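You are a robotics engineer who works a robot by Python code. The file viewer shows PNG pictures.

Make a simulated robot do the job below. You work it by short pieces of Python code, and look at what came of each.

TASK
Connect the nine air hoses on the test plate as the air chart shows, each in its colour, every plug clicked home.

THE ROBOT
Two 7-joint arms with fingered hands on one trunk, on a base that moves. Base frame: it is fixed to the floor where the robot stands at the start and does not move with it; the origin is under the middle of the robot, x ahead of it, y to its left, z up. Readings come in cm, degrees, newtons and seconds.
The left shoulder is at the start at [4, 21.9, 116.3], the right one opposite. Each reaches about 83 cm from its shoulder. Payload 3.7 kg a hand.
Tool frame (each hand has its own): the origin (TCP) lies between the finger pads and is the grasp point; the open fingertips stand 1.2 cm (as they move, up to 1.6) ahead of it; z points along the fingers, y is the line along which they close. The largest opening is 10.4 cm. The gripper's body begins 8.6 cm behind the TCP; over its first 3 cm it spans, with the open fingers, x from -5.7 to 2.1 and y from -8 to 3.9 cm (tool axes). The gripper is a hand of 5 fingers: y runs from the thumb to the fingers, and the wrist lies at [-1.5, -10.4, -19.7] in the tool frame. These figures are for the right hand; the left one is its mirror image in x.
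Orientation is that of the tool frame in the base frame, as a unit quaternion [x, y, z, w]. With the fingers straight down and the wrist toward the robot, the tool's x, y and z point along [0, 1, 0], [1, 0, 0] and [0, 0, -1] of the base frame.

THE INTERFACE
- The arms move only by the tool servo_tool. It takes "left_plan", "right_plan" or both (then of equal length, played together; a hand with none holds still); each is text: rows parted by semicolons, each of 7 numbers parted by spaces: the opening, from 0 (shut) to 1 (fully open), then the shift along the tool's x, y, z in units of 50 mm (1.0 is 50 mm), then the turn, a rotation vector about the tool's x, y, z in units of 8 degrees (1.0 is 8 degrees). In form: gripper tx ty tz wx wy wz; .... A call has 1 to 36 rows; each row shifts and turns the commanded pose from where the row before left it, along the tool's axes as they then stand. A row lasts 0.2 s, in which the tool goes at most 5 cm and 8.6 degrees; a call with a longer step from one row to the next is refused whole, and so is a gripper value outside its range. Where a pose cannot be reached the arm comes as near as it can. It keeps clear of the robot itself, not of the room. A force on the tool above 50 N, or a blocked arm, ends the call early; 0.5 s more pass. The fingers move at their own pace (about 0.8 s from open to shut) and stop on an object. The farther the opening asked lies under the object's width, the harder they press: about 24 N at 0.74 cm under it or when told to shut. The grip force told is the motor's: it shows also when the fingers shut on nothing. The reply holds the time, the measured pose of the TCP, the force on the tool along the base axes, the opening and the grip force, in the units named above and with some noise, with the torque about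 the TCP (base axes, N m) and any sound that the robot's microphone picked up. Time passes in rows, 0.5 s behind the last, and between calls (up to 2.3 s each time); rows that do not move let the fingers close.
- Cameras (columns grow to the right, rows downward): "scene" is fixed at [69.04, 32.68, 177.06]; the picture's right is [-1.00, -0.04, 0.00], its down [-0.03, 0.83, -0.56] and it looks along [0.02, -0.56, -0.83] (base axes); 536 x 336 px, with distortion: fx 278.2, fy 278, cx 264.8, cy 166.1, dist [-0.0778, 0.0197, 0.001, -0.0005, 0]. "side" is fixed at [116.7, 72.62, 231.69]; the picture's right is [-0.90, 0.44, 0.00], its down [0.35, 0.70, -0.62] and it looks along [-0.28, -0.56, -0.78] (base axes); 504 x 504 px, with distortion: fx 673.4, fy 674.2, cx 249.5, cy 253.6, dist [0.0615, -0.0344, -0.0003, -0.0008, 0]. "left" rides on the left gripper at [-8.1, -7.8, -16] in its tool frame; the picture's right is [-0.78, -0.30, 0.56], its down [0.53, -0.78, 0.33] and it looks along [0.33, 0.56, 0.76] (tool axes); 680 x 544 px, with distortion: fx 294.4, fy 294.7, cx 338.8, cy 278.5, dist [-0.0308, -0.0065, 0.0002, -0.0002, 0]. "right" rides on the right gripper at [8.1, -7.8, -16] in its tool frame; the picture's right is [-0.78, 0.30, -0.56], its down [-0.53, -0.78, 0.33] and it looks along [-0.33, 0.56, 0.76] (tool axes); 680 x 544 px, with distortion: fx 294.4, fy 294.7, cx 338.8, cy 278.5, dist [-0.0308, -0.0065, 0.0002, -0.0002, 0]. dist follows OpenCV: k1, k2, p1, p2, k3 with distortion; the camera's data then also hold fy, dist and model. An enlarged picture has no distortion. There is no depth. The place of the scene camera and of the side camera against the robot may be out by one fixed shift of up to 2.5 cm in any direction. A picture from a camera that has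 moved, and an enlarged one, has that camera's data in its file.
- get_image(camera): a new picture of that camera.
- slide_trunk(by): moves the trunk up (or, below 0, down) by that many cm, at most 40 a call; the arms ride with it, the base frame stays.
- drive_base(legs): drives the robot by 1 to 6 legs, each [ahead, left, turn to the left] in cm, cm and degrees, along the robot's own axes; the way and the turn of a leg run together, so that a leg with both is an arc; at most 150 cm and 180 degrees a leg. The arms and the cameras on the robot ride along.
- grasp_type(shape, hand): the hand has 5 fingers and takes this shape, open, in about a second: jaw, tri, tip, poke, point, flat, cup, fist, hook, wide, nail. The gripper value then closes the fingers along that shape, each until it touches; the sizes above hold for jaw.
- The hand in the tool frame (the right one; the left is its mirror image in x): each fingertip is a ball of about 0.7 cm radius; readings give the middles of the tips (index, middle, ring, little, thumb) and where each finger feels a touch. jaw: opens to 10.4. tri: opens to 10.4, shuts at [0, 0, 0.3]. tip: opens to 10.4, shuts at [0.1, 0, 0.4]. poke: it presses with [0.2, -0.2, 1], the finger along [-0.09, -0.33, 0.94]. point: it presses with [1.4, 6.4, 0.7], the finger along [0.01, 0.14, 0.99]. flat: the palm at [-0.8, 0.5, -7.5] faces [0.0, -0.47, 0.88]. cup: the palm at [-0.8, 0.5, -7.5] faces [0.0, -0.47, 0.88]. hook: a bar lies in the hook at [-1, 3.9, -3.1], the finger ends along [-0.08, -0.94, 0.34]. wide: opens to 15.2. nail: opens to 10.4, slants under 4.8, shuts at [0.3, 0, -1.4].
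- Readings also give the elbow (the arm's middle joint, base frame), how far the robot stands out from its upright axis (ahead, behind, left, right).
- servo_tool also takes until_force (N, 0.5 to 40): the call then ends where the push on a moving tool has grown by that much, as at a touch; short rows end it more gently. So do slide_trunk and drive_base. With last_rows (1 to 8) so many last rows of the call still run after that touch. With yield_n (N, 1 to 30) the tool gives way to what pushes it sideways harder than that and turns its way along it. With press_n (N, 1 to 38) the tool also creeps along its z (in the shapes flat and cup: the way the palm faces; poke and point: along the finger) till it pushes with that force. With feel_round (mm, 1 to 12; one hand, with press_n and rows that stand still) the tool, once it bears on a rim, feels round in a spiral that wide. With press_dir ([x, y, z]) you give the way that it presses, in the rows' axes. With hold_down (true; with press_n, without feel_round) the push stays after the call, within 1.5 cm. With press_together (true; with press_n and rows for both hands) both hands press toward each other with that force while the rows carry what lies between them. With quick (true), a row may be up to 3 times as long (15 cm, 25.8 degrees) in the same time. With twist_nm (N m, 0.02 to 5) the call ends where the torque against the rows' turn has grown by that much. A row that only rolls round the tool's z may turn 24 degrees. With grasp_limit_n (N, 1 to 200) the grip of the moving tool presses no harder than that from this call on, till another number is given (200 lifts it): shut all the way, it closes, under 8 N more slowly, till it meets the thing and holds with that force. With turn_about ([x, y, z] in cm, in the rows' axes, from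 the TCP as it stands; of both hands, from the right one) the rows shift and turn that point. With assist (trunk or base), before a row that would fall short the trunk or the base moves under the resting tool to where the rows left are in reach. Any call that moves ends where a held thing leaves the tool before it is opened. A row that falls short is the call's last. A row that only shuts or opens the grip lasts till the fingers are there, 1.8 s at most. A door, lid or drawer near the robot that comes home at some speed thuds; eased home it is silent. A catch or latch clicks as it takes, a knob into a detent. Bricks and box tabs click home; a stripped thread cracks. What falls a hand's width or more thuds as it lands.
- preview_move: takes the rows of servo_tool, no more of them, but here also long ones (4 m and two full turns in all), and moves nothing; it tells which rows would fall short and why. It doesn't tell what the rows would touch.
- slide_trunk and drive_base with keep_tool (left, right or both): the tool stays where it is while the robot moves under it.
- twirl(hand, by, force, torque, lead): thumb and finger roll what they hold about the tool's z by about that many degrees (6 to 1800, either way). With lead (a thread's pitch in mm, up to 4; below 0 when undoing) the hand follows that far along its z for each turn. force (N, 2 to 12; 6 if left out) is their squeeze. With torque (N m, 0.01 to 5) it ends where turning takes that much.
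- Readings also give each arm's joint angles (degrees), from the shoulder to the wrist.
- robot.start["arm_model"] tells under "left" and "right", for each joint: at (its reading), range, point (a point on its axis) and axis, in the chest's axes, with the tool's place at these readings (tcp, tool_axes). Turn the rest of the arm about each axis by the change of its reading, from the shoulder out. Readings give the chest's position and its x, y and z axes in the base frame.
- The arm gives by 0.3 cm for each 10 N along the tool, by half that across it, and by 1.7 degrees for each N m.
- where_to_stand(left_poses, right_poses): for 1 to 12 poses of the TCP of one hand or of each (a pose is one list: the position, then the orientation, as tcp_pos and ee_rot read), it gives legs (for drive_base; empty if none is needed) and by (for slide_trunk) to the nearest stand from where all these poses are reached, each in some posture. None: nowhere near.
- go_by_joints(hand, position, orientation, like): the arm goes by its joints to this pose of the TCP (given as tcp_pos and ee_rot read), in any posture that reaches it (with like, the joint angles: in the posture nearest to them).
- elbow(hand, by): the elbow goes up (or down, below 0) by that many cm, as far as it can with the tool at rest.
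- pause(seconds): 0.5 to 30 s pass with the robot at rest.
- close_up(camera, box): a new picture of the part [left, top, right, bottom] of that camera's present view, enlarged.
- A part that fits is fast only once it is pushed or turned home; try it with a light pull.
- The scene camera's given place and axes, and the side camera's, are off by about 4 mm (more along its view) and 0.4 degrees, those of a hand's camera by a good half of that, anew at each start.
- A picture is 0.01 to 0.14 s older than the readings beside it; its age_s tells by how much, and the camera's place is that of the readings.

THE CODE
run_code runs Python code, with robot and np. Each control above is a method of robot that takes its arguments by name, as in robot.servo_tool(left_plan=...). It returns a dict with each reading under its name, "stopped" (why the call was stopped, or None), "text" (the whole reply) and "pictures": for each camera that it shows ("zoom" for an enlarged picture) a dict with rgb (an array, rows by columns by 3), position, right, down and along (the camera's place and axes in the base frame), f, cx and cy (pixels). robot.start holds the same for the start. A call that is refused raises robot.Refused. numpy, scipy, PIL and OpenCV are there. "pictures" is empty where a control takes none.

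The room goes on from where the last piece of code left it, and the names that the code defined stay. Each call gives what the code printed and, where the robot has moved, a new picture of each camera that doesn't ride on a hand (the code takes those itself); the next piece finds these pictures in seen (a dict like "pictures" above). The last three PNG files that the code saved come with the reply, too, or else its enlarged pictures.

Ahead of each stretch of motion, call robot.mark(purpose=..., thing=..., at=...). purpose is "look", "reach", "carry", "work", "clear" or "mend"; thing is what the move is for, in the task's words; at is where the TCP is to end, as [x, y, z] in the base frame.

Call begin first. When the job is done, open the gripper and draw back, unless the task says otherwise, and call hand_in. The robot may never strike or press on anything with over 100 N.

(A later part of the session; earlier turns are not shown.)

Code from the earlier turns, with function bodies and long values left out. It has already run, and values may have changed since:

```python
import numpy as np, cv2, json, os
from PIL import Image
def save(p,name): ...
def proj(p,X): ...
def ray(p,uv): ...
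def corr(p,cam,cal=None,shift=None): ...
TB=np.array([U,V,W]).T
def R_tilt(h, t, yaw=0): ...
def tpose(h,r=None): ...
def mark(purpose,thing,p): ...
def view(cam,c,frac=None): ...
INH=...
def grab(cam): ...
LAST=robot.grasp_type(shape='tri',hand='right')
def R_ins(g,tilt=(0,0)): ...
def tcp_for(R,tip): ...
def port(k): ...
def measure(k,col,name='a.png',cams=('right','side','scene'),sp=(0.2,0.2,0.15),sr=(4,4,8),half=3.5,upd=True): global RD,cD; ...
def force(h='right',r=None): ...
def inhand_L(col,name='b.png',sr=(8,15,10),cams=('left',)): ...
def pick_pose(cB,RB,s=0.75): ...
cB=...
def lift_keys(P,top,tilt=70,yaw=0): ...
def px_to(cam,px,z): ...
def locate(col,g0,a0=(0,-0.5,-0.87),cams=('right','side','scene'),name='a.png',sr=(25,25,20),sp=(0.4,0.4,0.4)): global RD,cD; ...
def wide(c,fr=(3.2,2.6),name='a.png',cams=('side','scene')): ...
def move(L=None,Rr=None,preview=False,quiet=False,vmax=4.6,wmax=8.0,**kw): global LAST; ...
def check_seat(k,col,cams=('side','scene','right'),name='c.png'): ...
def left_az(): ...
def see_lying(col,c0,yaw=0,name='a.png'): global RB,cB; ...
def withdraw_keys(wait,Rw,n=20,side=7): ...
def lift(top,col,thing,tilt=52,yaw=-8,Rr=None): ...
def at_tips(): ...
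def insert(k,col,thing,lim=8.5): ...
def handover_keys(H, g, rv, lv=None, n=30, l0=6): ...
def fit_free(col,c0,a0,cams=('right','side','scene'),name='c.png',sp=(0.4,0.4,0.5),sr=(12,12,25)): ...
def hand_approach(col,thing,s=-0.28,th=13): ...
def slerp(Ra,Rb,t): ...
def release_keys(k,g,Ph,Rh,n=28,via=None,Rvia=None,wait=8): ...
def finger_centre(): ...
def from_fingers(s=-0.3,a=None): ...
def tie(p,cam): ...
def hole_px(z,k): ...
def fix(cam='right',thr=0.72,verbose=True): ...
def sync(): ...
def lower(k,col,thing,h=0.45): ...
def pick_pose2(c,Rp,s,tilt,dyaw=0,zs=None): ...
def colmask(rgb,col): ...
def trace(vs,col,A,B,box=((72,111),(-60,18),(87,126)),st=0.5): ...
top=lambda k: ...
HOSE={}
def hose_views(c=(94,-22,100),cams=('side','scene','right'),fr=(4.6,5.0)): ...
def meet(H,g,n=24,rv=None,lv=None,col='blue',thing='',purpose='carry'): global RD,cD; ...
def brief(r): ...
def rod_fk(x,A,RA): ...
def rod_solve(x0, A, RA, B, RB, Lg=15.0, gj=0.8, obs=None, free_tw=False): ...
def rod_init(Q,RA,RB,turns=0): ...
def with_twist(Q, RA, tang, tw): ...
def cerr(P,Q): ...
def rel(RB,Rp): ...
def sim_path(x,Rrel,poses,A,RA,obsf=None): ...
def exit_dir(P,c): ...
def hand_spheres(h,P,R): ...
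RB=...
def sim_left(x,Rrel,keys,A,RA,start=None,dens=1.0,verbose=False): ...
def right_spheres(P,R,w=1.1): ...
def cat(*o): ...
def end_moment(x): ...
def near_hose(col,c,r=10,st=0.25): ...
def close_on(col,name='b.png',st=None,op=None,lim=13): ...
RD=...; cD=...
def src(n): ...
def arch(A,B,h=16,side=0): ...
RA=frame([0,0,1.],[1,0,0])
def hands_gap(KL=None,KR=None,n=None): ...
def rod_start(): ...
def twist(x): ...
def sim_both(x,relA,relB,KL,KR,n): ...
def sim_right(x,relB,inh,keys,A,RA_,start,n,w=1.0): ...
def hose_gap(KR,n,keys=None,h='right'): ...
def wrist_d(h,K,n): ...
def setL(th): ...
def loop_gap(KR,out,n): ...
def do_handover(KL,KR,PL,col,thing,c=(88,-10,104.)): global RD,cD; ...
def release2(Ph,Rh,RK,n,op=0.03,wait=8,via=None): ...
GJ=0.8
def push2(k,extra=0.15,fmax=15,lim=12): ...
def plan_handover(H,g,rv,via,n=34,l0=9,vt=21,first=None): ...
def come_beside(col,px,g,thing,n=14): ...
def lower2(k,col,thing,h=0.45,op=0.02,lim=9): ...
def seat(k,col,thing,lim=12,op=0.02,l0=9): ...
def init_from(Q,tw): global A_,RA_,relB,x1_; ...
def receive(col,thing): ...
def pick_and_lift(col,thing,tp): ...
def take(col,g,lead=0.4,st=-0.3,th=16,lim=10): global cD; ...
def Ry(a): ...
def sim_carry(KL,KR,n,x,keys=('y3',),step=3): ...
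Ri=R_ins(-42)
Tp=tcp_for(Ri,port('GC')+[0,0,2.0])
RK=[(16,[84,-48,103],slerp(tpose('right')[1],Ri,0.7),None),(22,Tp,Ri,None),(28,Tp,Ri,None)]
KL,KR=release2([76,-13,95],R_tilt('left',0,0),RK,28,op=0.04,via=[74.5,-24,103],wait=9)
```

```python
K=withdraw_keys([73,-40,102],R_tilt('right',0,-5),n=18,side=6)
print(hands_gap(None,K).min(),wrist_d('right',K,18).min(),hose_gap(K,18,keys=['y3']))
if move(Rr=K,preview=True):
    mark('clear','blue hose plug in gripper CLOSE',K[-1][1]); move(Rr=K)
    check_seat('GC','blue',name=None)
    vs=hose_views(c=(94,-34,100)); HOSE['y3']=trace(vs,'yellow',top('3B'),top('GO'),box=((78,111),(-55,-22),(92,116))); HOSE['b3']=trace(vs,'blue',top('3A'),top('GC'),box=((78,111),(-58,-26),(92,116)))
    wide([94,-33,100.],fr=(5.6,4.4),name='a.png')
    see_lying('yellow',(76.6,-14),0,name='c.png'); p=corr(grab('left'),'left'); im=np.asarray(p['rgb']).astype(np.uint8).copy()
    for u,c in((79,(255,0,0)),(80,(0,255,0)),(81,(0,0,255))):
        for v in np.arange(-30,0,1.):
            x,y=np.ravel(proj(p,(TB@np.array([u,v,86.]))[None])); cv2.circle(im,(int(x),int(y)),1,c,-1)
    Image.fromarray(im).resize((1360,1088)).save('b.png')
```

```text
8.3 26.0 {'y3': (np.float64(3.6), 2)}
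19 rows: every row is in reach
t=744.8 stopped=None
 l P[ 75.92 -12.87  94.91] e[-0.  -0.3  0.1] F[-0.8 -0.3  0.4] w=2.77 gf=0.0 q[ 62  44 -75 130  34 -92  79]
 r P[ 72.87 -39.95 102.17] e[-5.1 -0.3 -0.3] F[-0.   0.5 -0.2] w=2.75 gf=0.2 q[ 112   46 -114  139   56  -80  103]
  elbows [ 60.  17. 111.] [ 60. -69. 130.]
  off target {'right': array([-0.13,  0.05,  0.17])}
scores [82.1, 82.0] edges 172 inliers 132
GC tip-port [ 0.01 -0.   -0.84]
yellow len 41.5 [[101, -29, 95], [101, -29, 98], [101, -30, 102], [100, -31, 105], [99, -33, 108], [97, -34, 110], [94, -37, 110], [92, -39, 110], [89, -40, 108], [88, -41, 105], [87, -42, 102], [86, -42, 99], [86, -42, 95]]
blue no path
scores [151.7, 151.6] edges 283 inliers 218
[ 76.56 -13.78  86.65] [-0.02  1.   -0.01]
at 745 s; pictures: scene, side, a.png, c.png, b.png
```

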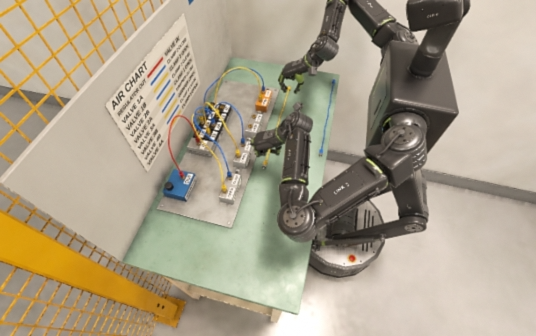

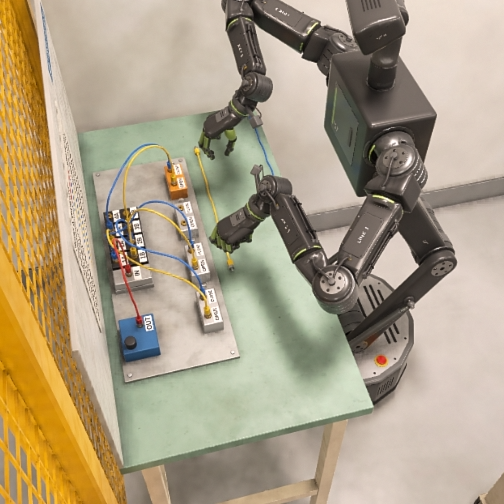

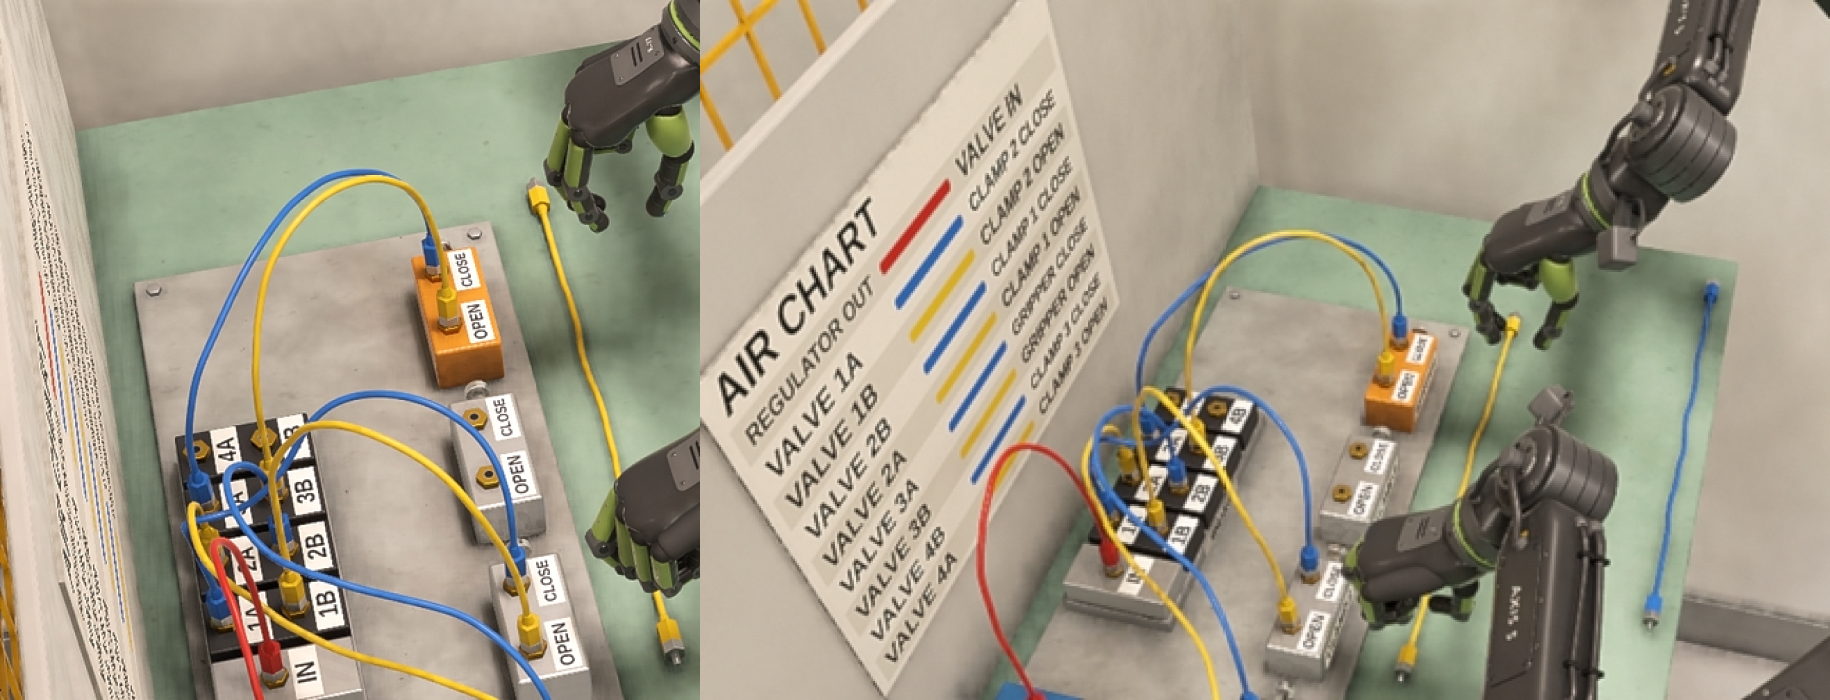

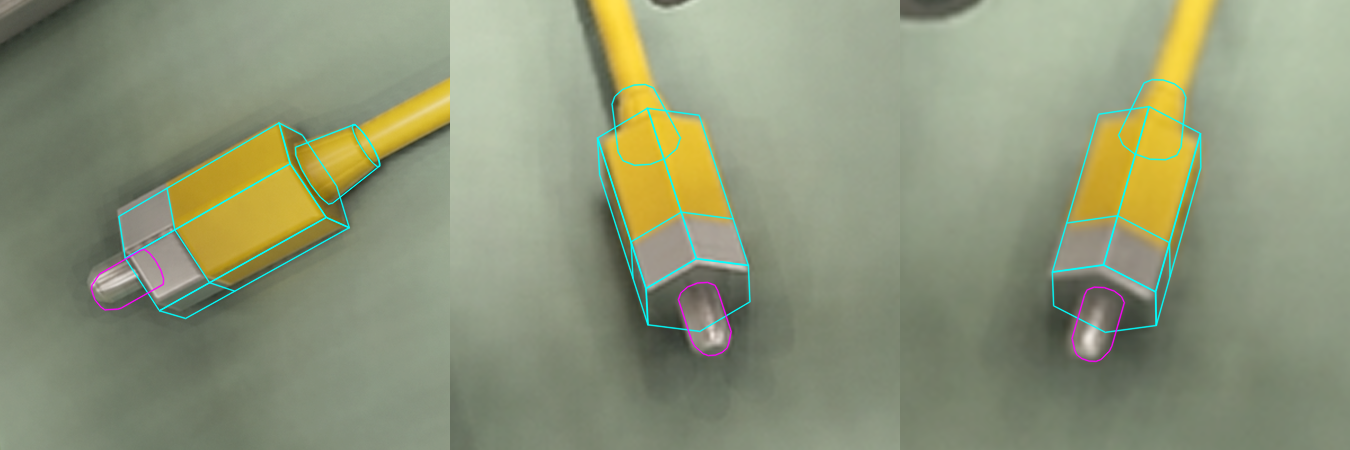

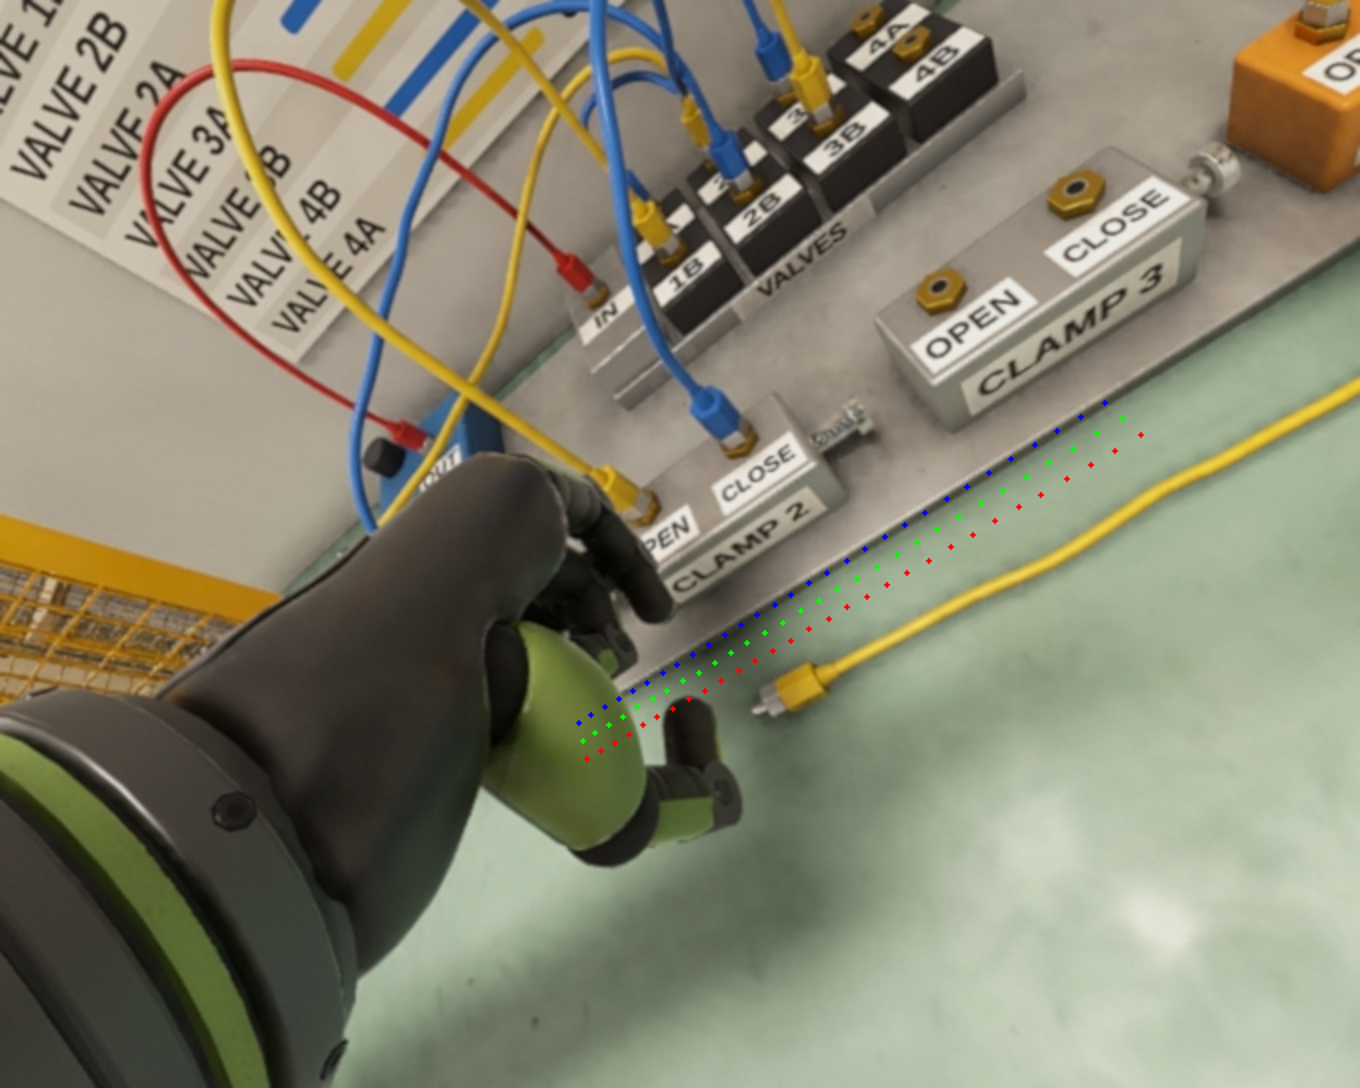

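```python
Pk,Rk=pick_pose(cB,RB,s=0.85); print(Pk)
mark('reach','yellow hose for valve 4A',[Pk[0],Pk[1],85.3])
move(L=[(5,[Pk[0],Pk[1],90.5],Rk,0.25)],quiet=True); see_lying('yellow',cB[:2],0,name=None); Pk,Rk=pick_pose(cB,RB,s=0.85); print(Pk)
pick_and_lift('yellow','yellow hose for valve 4A',[72,-4,131.1]); wide([72,-20,92.],fr=(7,5.5),name='c.png')
```

```text
[ 76.54 -12.68  86.  ]
scores [99.5, 99.4] edges 240 inliers 192
[ 76.65 -13.73  86.65] [-0.04  1.   -0.03]
Traceback (most recent call last):
  File "code291", line 3, in <module>
    move(L=[(5,[Pk[0],Pk[1],90.5],Rk,0.25)],quiet=True); see_lying('yellow',cB[:2],0,name=None); Pk,Rk=pick_pose(cB,RB,s=0.85); print(Pk)
                                                         ~~~~~~~~~^^^^^^^^^^^^^^^^^^^^^^^^^^^^^
  File "code147", line 8, in see_lying
    Image.fromarray(np.hstack([overlay(v,cB,RB,450,3) for v in vs])).save(name)
    ~~~~~~~~~~~~~~~~~~~~~~~~~~~~~~~~~~~~~~~~~~~~~~~~~~~~~~~~~~~~~~~~~~~~~^^^^^^
ValueError: unknown file extension:
at 746 s; pictures: scene, side, 3190_zoom.png, 3192_zoom.png, 3194_zoom.png
```

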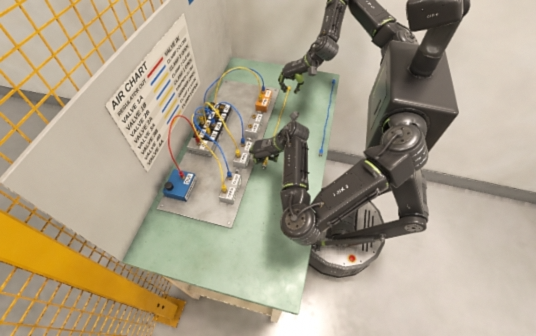

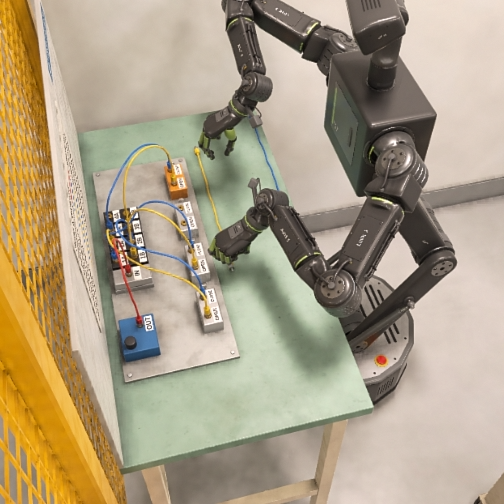

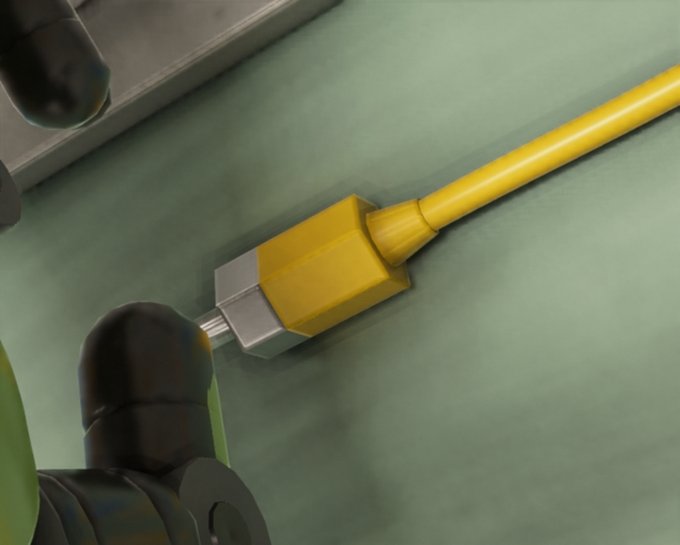

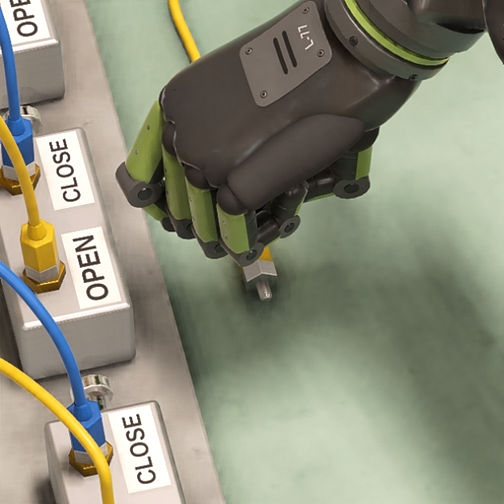

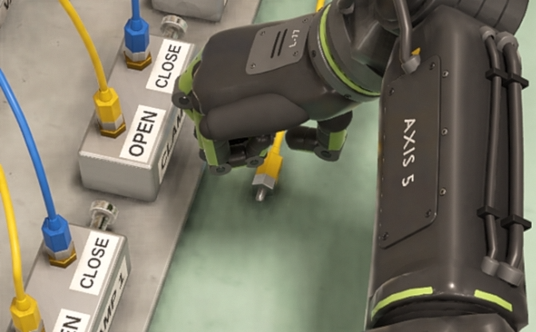

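```python
vs=[view(k,np.array([76.56,-13.78,86.65])) for k in('side','scene')]
def tri2(vs,pxs):
    A=np.zeros((3,3)); b=np.zeros(3)
    for p,px in zip(vs,pxs):
        d=np.ravel(ray(p,px)); d=d/np.linalg.norm(d); M=np.eye(3)-np.outer(d,d); A+=M; b+=M@p['position']
    return TB.T@np.linalg.solve(A,b)
print('PIP',tri2(vs,[(146,193),(183,100)]),'block corner',tri2(vs,[(134,335),(153,180)]), tpose('left')[0])
p=vs[1]; o=TB.T@p['position']
for px in((173,97),(183,100)):
    d=TB.T@np.ravel(ray(p,px)); print([o+d*(z-o[2])/d[2] for z in(94.5,95.5)])
d=TB.T@np.ravel(ray(p,(153,180))); print(o+d*(90.9-o[2])/d[2])
```

```text
PIP [ 81.45 -12.23  94.38] block corner [82.94 -9.57 88.47] [ 76.6  -12.7   90.51]
[array([ 82.08, -12.22,  94.5 ]), array([ 81.82, -11.5 ,  95.5 ])]
[array([ 81.42, -12.15,  94.5 ]), array([ 81.17, -11.43,  95.5 ])]
[82.4  -8.27 90.9 ]
at 746 s; pictures: 3198_zoom.png, 3200_zoom.png
```

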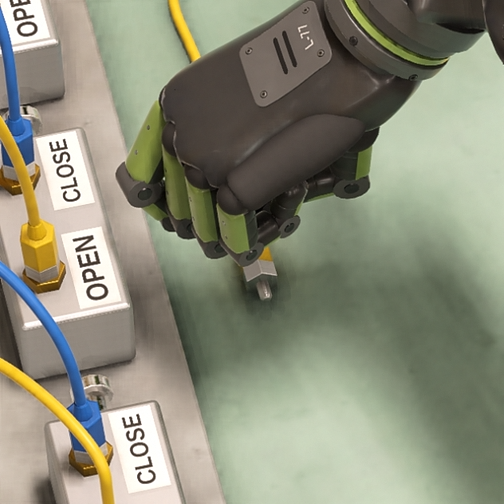

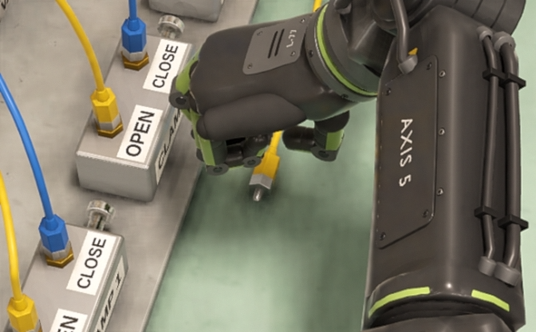

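```python
def pinch2(Pk,Rk,col,thing,op):
    move(L=[(4,[Pk[0],Pk[1],85.0],Rk,op)],until_force=4,quiet=True); print(tpose('left')[0],force('left'),LAST['stopped'])
    P,R=tpose('left')
    if P[2]>85.6: print('stopped high'); return False
    move(L=[(1,P,R,0.0),(3,P,R,0.0)],grasp_limit_n=14,quiet=True)
    P,R=tpose('left'); print(P,'w',LAST['left_grip_width'],LAST['left_gripper_force'],np.array(LAST['left_fingertips'])[[0,4]].ravel())
    INH['left']=(R.T@(cB-P),R.T@RB); inhand_L(col,name='a.png'); c=INH['left'][0]; a=INH['left'][1][:,2]
    return 0.8<LAST['left_grip_width']<1.35 and abs(c[0]+1.2)<0.35 and abs(c[2]+1.3)<0.35 and a[0]>0.97
Pk,Rk=pick_pose(cB,RB,s=0.9); Pk[0]-=0.04; print(Pk)
r=move(L=[(2,Pk+[0,0,3.6],Rk,0.21),(7,Pk+[0,0,0.7],Rk,0.21)],until_force=4,quiet=True); print(tpose('left')[0],force('left'),r['stopped'],LAST['left_grip_width'])
if r['stopped'] is None and pinch2(Pk,Rk,'yellow','yellow hose for valve 4A',0.21):
    P,R=tpose('left'); tp=[72,-4,131.1]; K=lift_keys(P,tp,52,-8); print(hands_gap(K).min(),hose_gap(K,28,h='left'))
    lift(tp,'yellow','yellow hose for valve 4A'); wide([72,-20,92.],fr=(7,5.5),name='c.png')
```

```text
[ 76.56 -12.58  86.  ]
[ 76.62 -12.65  86.68] [-0.49 -1.03  0.5 ] None 2.15
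[ 76.4  -12.53  85.3 ] [-2.28  0.12  1.7 ] stopped in row 4 (left hand): the force on the tool changed by as much as was asked; the commanded pose now lies on the row's line, as far along as the tool got
[ 76.41 -12.54  85.29] w 0.99 13.7 [-0.43  1.12 -1.45 -0.25 -1.24 -1.58]
scores [42.2, 42.2] edges 92 inliers 86
left in hand [-1.22  0.05 -1.3 ] theta 90.7 swivel 5.2 axis [0.05 1.   0.02]
Traceback (most recent call last):
  File "code293", line 12, in <module>
    P,R=tpose('left'); tp=[72,-4,131.1]; K=lift_keys(P,tp,52,-8); print(hands_gap(K).min(),hose_gap(K,28,h='left'))
                                                                                           ~~~~~~~~^^^^^^^^^^^^^^^
  File "code230", line 9, in hose_gap
    out.append([(np.linalg.norm(C[:,None]-HOSE[k][None],axis=2)-rad[:,None]-0.3).min() for k in(keys or HOSE)])
                                          ~~~~~~~^^^^^^
TypeError: 'NoneType' object is not subscriptable
at 751 s; pictures: scene, side, a.png
```

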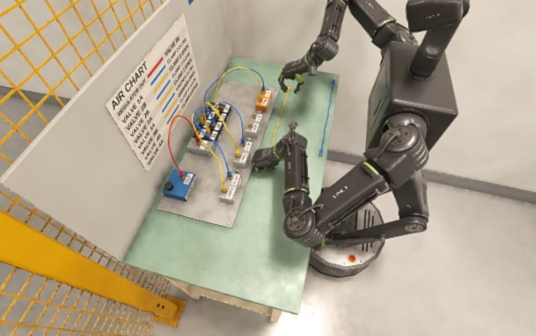

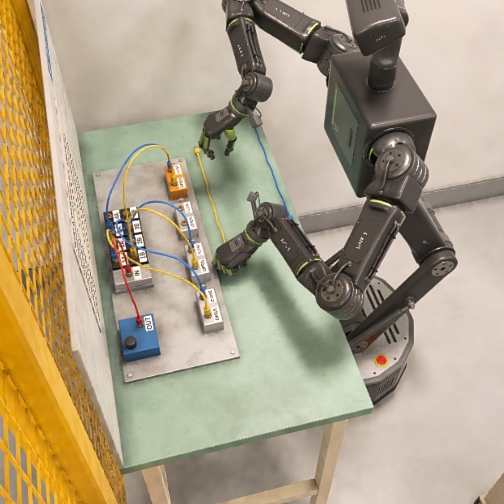

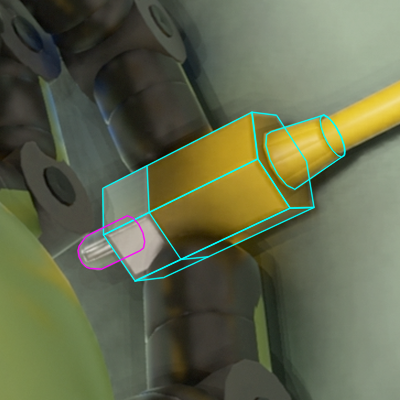

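```python
vs=hose_views(c=(95,-38,102),cams=('side','scene','right'))
Q=trace(vs,'blue',top('3A'),top('GC'),box=((82,111),(-54,-27),(93,114)),st=0.4)
if Q is None:
    x,RB_=with_twist(arch(top('3A'),top('GC'),13,0),RA,[0,0,-1.],150); x,Pq=rod_solve(x,top('3A'),RA,top('GC'),RB_,10.5,GJ); Q=np.array([np.interp(np.linspace(0,14,49),np.arange(15),Pq[:,j]) for j in range(3)]).T; print(Q[::4].round().tolist())
HOSE['b3']=Q
P,R=tpose('left'); tp=[72,-4,131.1]; K=lift_keys(P,tp,52,-8); print(hands_gap(K).min(),hose_gap(K,28,h='left'))
lift(tp,'yellow','yellow hose for valve 4A'); wide([72,-20,92.],fr=(7,5.5),name='c.png')
```

```text
blue no path
[[106.0, -29.0, 95.0], [105.0, -30.0, 98.0], [104.0, -30.0, 102.0], [103.0, -32.0, 104.0], [101.0, -34.0, 106.0], [98.0, -36.0, 107.0], [96.0, -39.0, 108.0], [93.0, -41.0, 107.0], [91.0, -43.0, 106.0], [89.0, -45.0, 104.0], [87.0, -47.0, 102.0], [86.0, -48.0, 98.0], [86.0, -48.0, 95.0]]
3.1 {'y1': (np.float64(5.3), 5), 'b1': (np.float64(5.6), 5), 'r': (np.float64(21.8), 6), 'y2': (np.float64(10.9), 4), 'b2': (np.float64(8.6), 1), 'y3': (np.float64(24.7), 5), 'b3': (np.float64(27.4), 9)}
28 rows: every row is in reach
t=757.1 stopped=None
 l P[ 72.01  -3.78 131.19] e[-8.3 51.9  0. ] F[-0.6  0.6 -0.4] w=0.73 gf=23.9 q[ 154   31 -108  120   89 -107   45]
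 r P[ 72.92 -40.01 102.17] e[-5.1 -0.2 -0.2] F[-0.1 -0.2 -0.5] w=2.75 gf=0.0 q[ 113   46 -114  139   57  -79  103]
  | left_touch: [[-0.43, 0.7, -1.46], -, -, -, [-0.29, -0.86, -1.44]]
  elbows [ 51.  12. 147.] [ 59. -69. 130.]
  off target {'left': array([0.01, 0.22, 0.09])}
[-0.4   0.97 -1.38 -0.38 -1.26 -1.54]
scores [39.0, 38.7] edges 76 inliers 70
left in hand [-0.98  0.07 -1.31] theta 110.5 swivel -6.1 axis [-0.06  0.31  0.95]
at 757 s; pictures: scene, side, a.png, b.png, c.png
```

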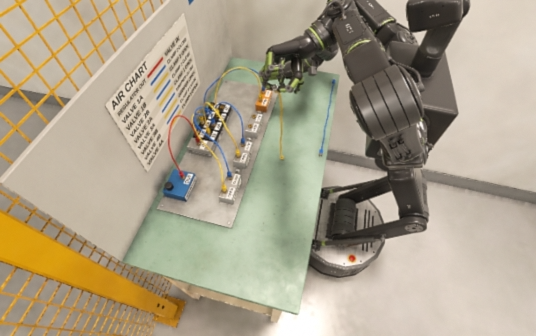

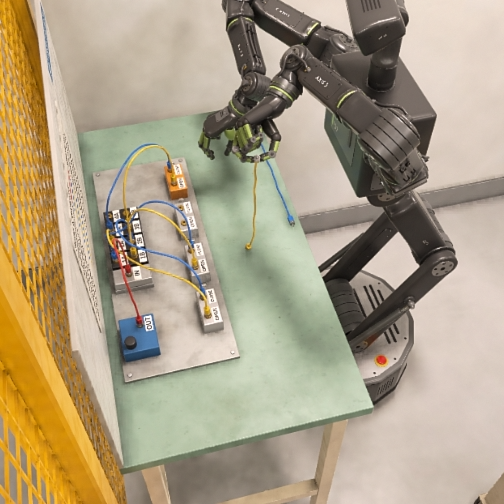

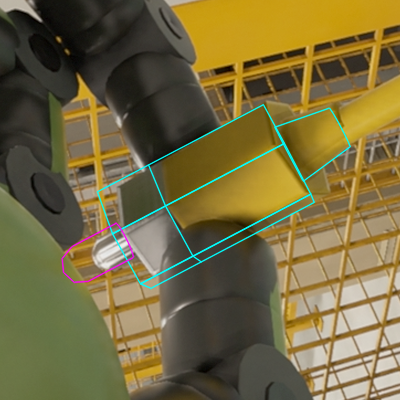

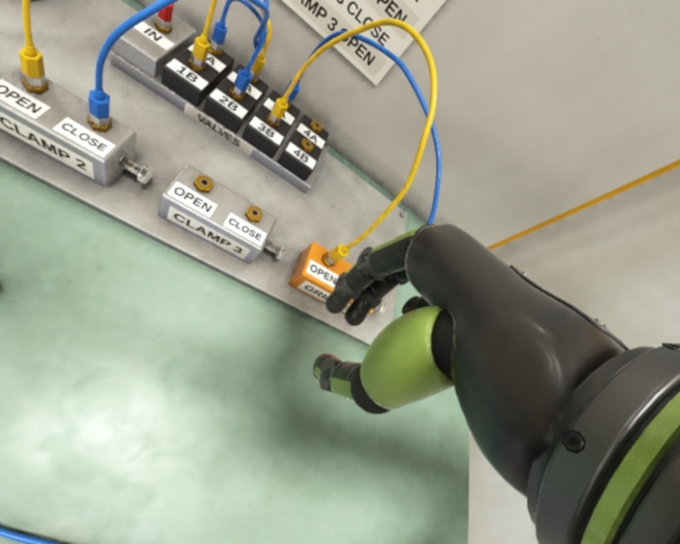

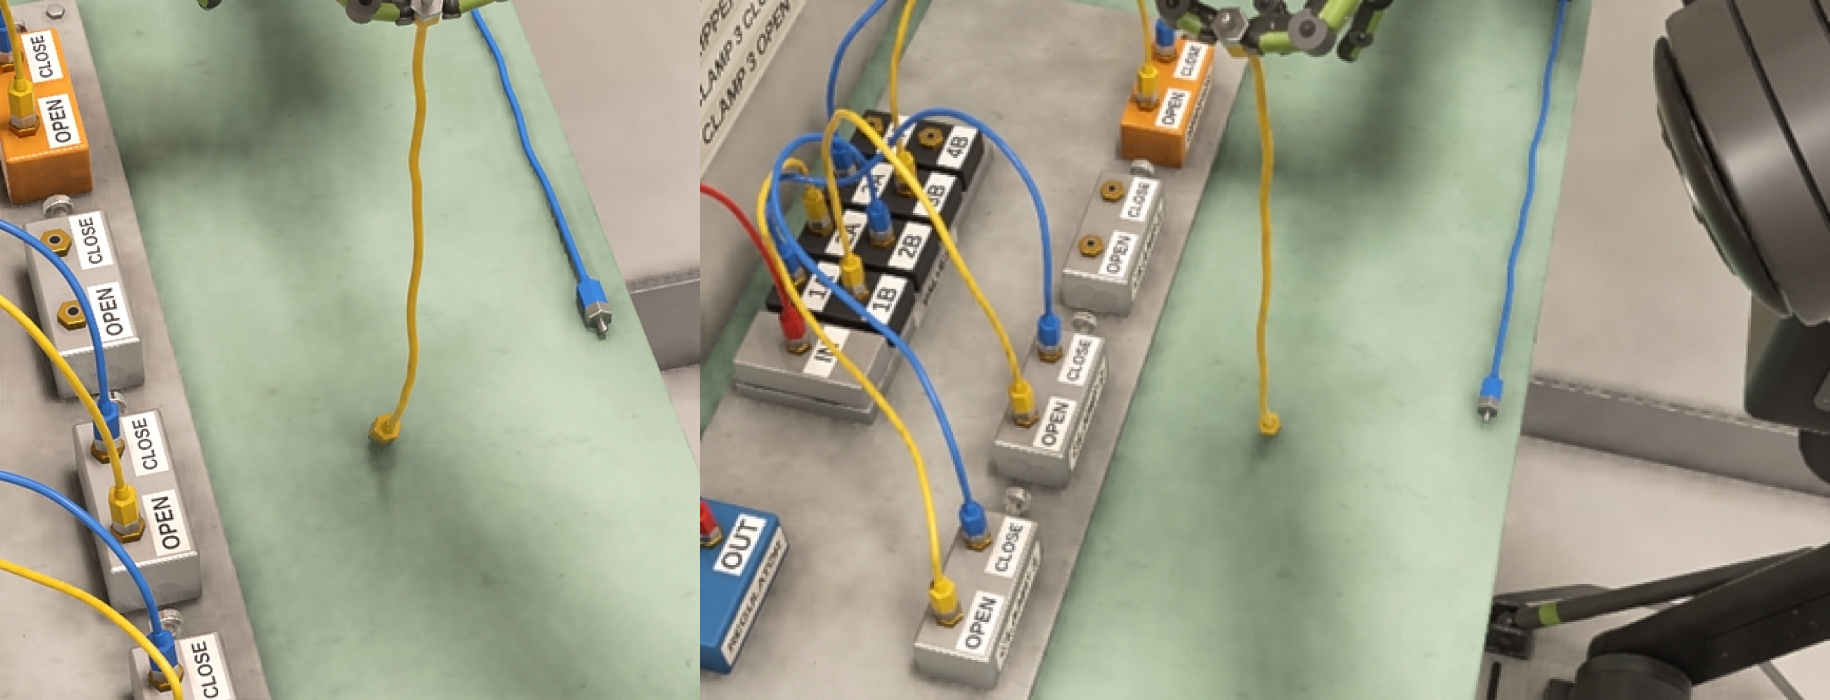

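```python
import inspect
names=[k for k,v in list(globals().items()) if callable(v) and getattr(v,'__module__',None) in (None,'__main__','builtins') and not k.startswith('_')]
save(grab('side'),'a.png'); save(grab('scene'),'b.png'); im=inhand_L('yellow',name='c.png',sr=(8,25,10))
print(tpose('left'),tpose('right'))
```

```text
scores [40.7, 40.0] edges 77 inliers 73
left in hand [-0.98  0.07 -1.32] theta 110.7 swivel -6.3 axis [-0.06  0.31  0.95]
(array([ 72.01,  -3.78, 131.19]), array([[ 0.09,  0.99,  0.11],
       [ 0.61, -0.14,  0.78],
       [ 0.79, -0.  , -0.62]])) (array([ 72.92, -40.01, 102.17]), array([[ 0.09,  1.  ,  0.  ],
       [ 1.  , -0.09, -0.  ],
       [-0.  ,  0.  , -1.  ]]))
at 757 s; pictures: a.png, b.png, c.png
```

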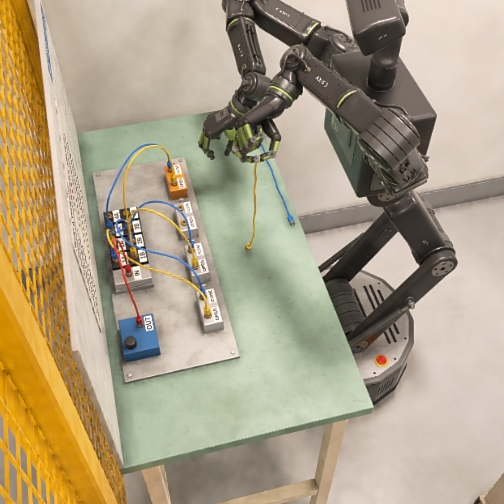

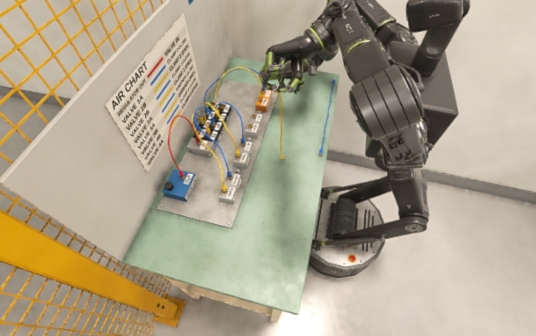

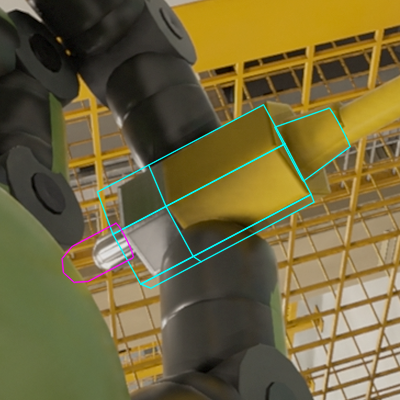

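```python
INH['left']=(np.array([-1.1,0.05,-1.3]),INH['left'][1]); setL(91)
g0=px_to('side',(248,246),88.4); print(g0)
locate('yellow',g0,(0.05,-0.4,-0.9),cams=('side','scene'),name='c.png',sr=(25,25,20),sp=(0.5,0.5,0.3))
print(cD,RD[:,2])
wide((71,-10,105),fr=(3.5,3.0),name='a.png')
```

```text
[ 70.78 -16.96  88.4 ]
scores [65.0, 62.8] edges 53 inliers 41
plug [ 70.65 -16.88  88.28] [-0.02 -0.46 -0.89] in hand [22.89 -4.38 13.78] [-0.46  0.02  0.89] tips in plug frame [array([-21.14,  16.  ,  -1.66]), array([-22.57,  16.6 ,  -0.79]), array([-23.49,  12.5 ,  -1.35])]
[ 70.65 -16.88  88.28] [-0.02 -0.46 -0.89]
at 757 s; pictures: c.png, a.png
```

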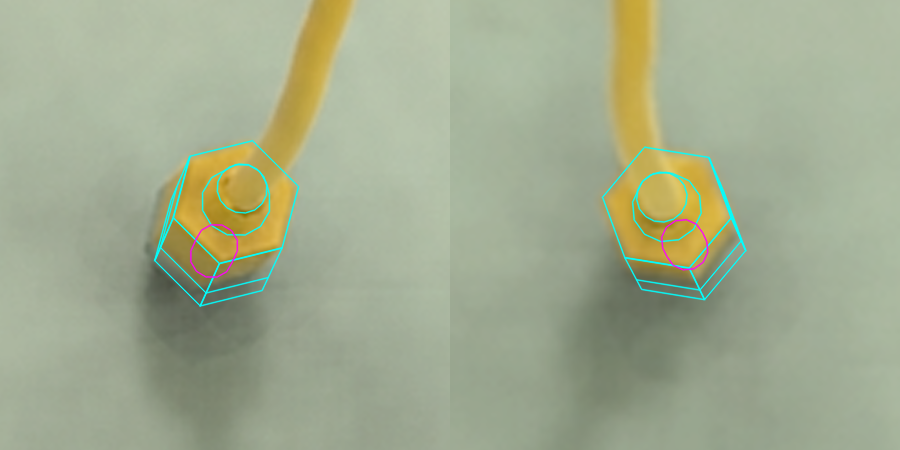

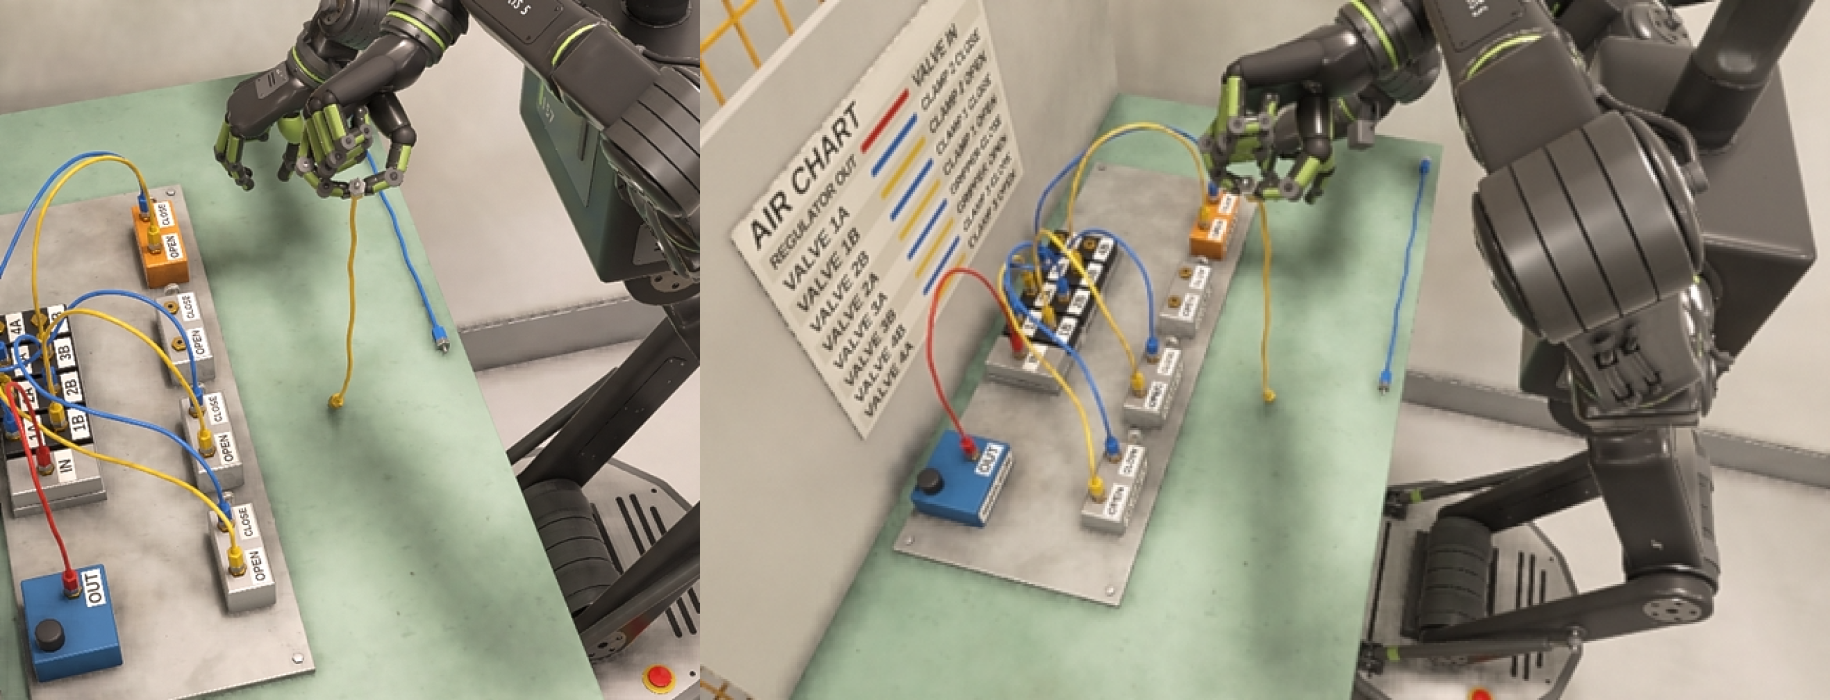

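```python
thing='yellow hose, valve 4A to clamp 3 open'
come_beside('yellow',(248,246),-15,thing)
```

```text
[ 70.78 -16.96  88.4 ]
scores [64.9, 64.7] edges 42 inliers 36
plug [ 70.64 -16.84  88.29] [-0.03 -0.44 -0.9 ] in hand [22.93 -4.39 13.77] [-0.44  0.    0.9 ] tips in plug frame [array([-21.39,  15.61,  -2.38]), array([-22.85,  16.21,  -1.54]), array([-23.7 ,  12.09,  -2.03])]
[ 70.54 -16.64  88.86] [ 0.03 -0.18 -0.98]
11.7 26.0
14 rows: every row is in reach
t=761.4 stopped=None
 l P[ 71.95  -3.6  131.28] e[-8.4 51.8  0. ] F[-1.  -0.  -0.2] w=0.73 gf=24.0 q[ 154   31 -109  120   89 -106   45]
 r P[ 69.7  -18.29  93.74] e[-13.7  -9.6  -4.4] F[-1.  -0.5 -0.1] w=2.75 gf=0.0 q[  87   -8 -106  106   55 -109  124]
  | left_touch: [[-0.42, 0.68, -1.52], -, -, -, [-0.39, -0.87, -1.33]]
  elbows [ 51.  12. 147.] [ 69. -41. 120.]
  off target {'right': array([-0.06,  0.2 ,  0.15])}
scores [96.0, 95.8] edges 117 inliers 103
plug [ 70.68 -17.09  87.92] [-0.   -0.54 -0.84] in hand [2.35 0.25 5.53] [-0.38  0.06  0.92] tips in plug frame [array([-2.75,  2.76, -4.11]), array([-4.34,  3.09, -3.38]), array([-4.5 , -1.09, -4.03])]
at 761 s; pictures: scene, side, c.png, a.png, b.png
```

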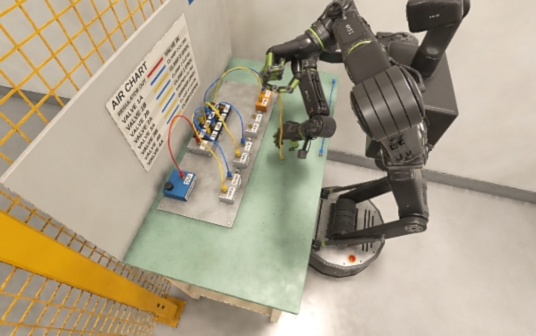

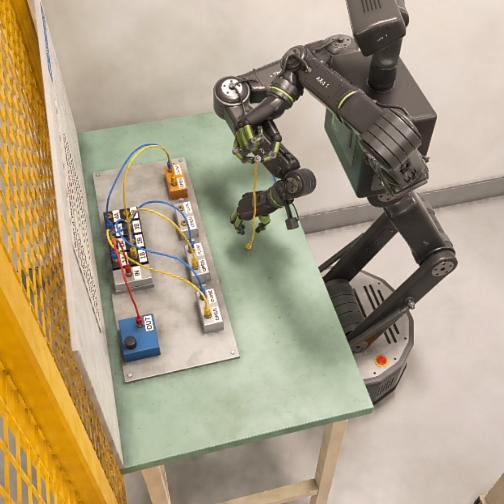

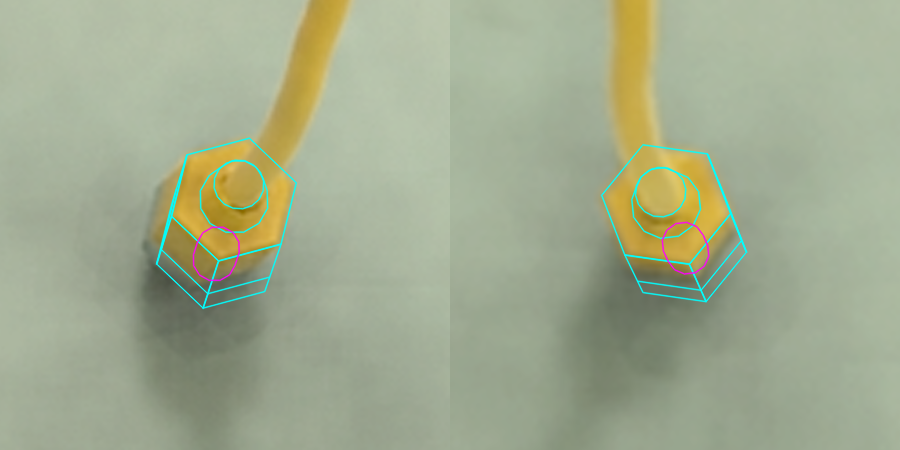

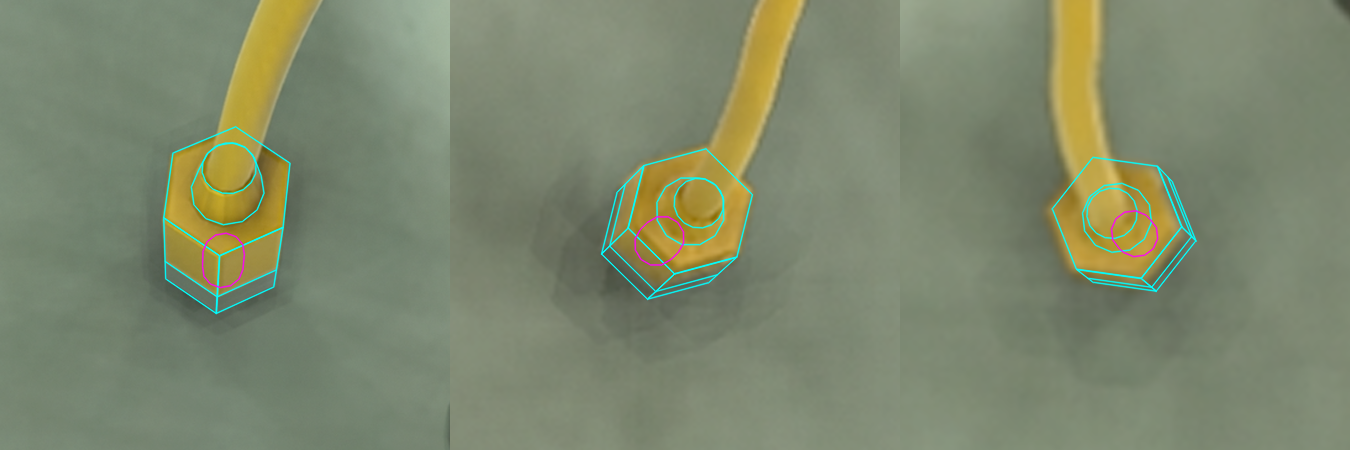

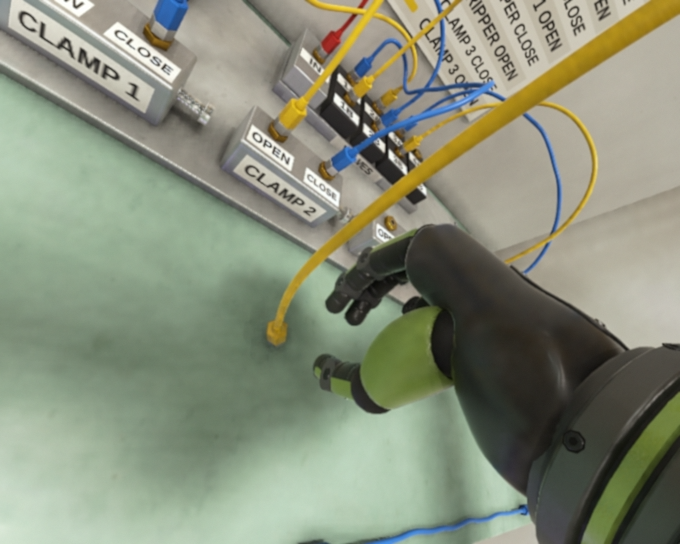

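```python
print(take('yellow',-15)); save(grab('right'),'c.png')
```

```text
scores [106.9, 106.8] edges 107 inliers 95
plug [ 70.83 -16.16  88.1 ] [-0.02 -0.59 -0.81] in hand [0.39 0.05 0.25] [-0.32 -0.    0.95] tips in plug frame [array([ 0.84,  1.6 , -0.01]), array([-0.83,  1.92,  0.6 ]), array([-0.66, -1.84,  0.2 ])]
at tips [0.35 0.05] s 0.12 axis [-0.32 -0.    0.95]
at tips [0.35 0.05] s 0.12 axis [-0.32 -0.    0.95]
t=765.8 stopped=None
 l P[ 71.95  -3.6  131.27] e[-8.4 51.8  0. ] F[ 0.1  0.  -0. ] w=0.75 gf=24.0 q[ 154   30 -109  120   89 -106   45]
 r P[ 70.69 -16.    88.72] e[-12.8 -16.1  -7.2] F[ 0.1 -0.3  0.1] w=0.94 gf=7.2 q[  72  -14 -104   92   40 -115  111]
  | left_touch: [[-0.27, 0.67, -1.51], -, -, -, [-0.38, -0.77, -1.4]]
  | right_touch: [[0.71, 0.57, 0.46], [-0.53, 0.56, 0.4], -, -, [0.16, -0.71, 0.38]]
  elbows [ 51.  12. 147.] [ 67. -38. 112.]
  off target {'right': array([ 0.02, -0.06,  0.09])}
Traceback (most recent call last):
  File "code300", line 1, in <module>
    print(take('yellow',-15)); save(grab('right'),'c.png')
          ~~~~^^^^^^^^^^^^^^
  File "code279", line 7, in take
    close_on(col,name='b.png',st=st,op=0.04,lim=lim); set_inh(); return True
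    ~~~~~~~~^^^^^^^^^^^^^^^^^^^^^^^^^^^^^^^^^^^^^^^^
  File "code198", line 9, in close_on
    move(Rr=K,grasp_limit_n=lim); fix(thr=0.6,verbose=False)
                                  ~~~^^^^^^^^^^^^^^^^^^^^^^^
  File "code166", line 19, in fix
    d=PORT[k]-pc['position']
      ~~~~^^^
KeyError: 'save'
at 766 s; pictures: scene, side, a.png
```

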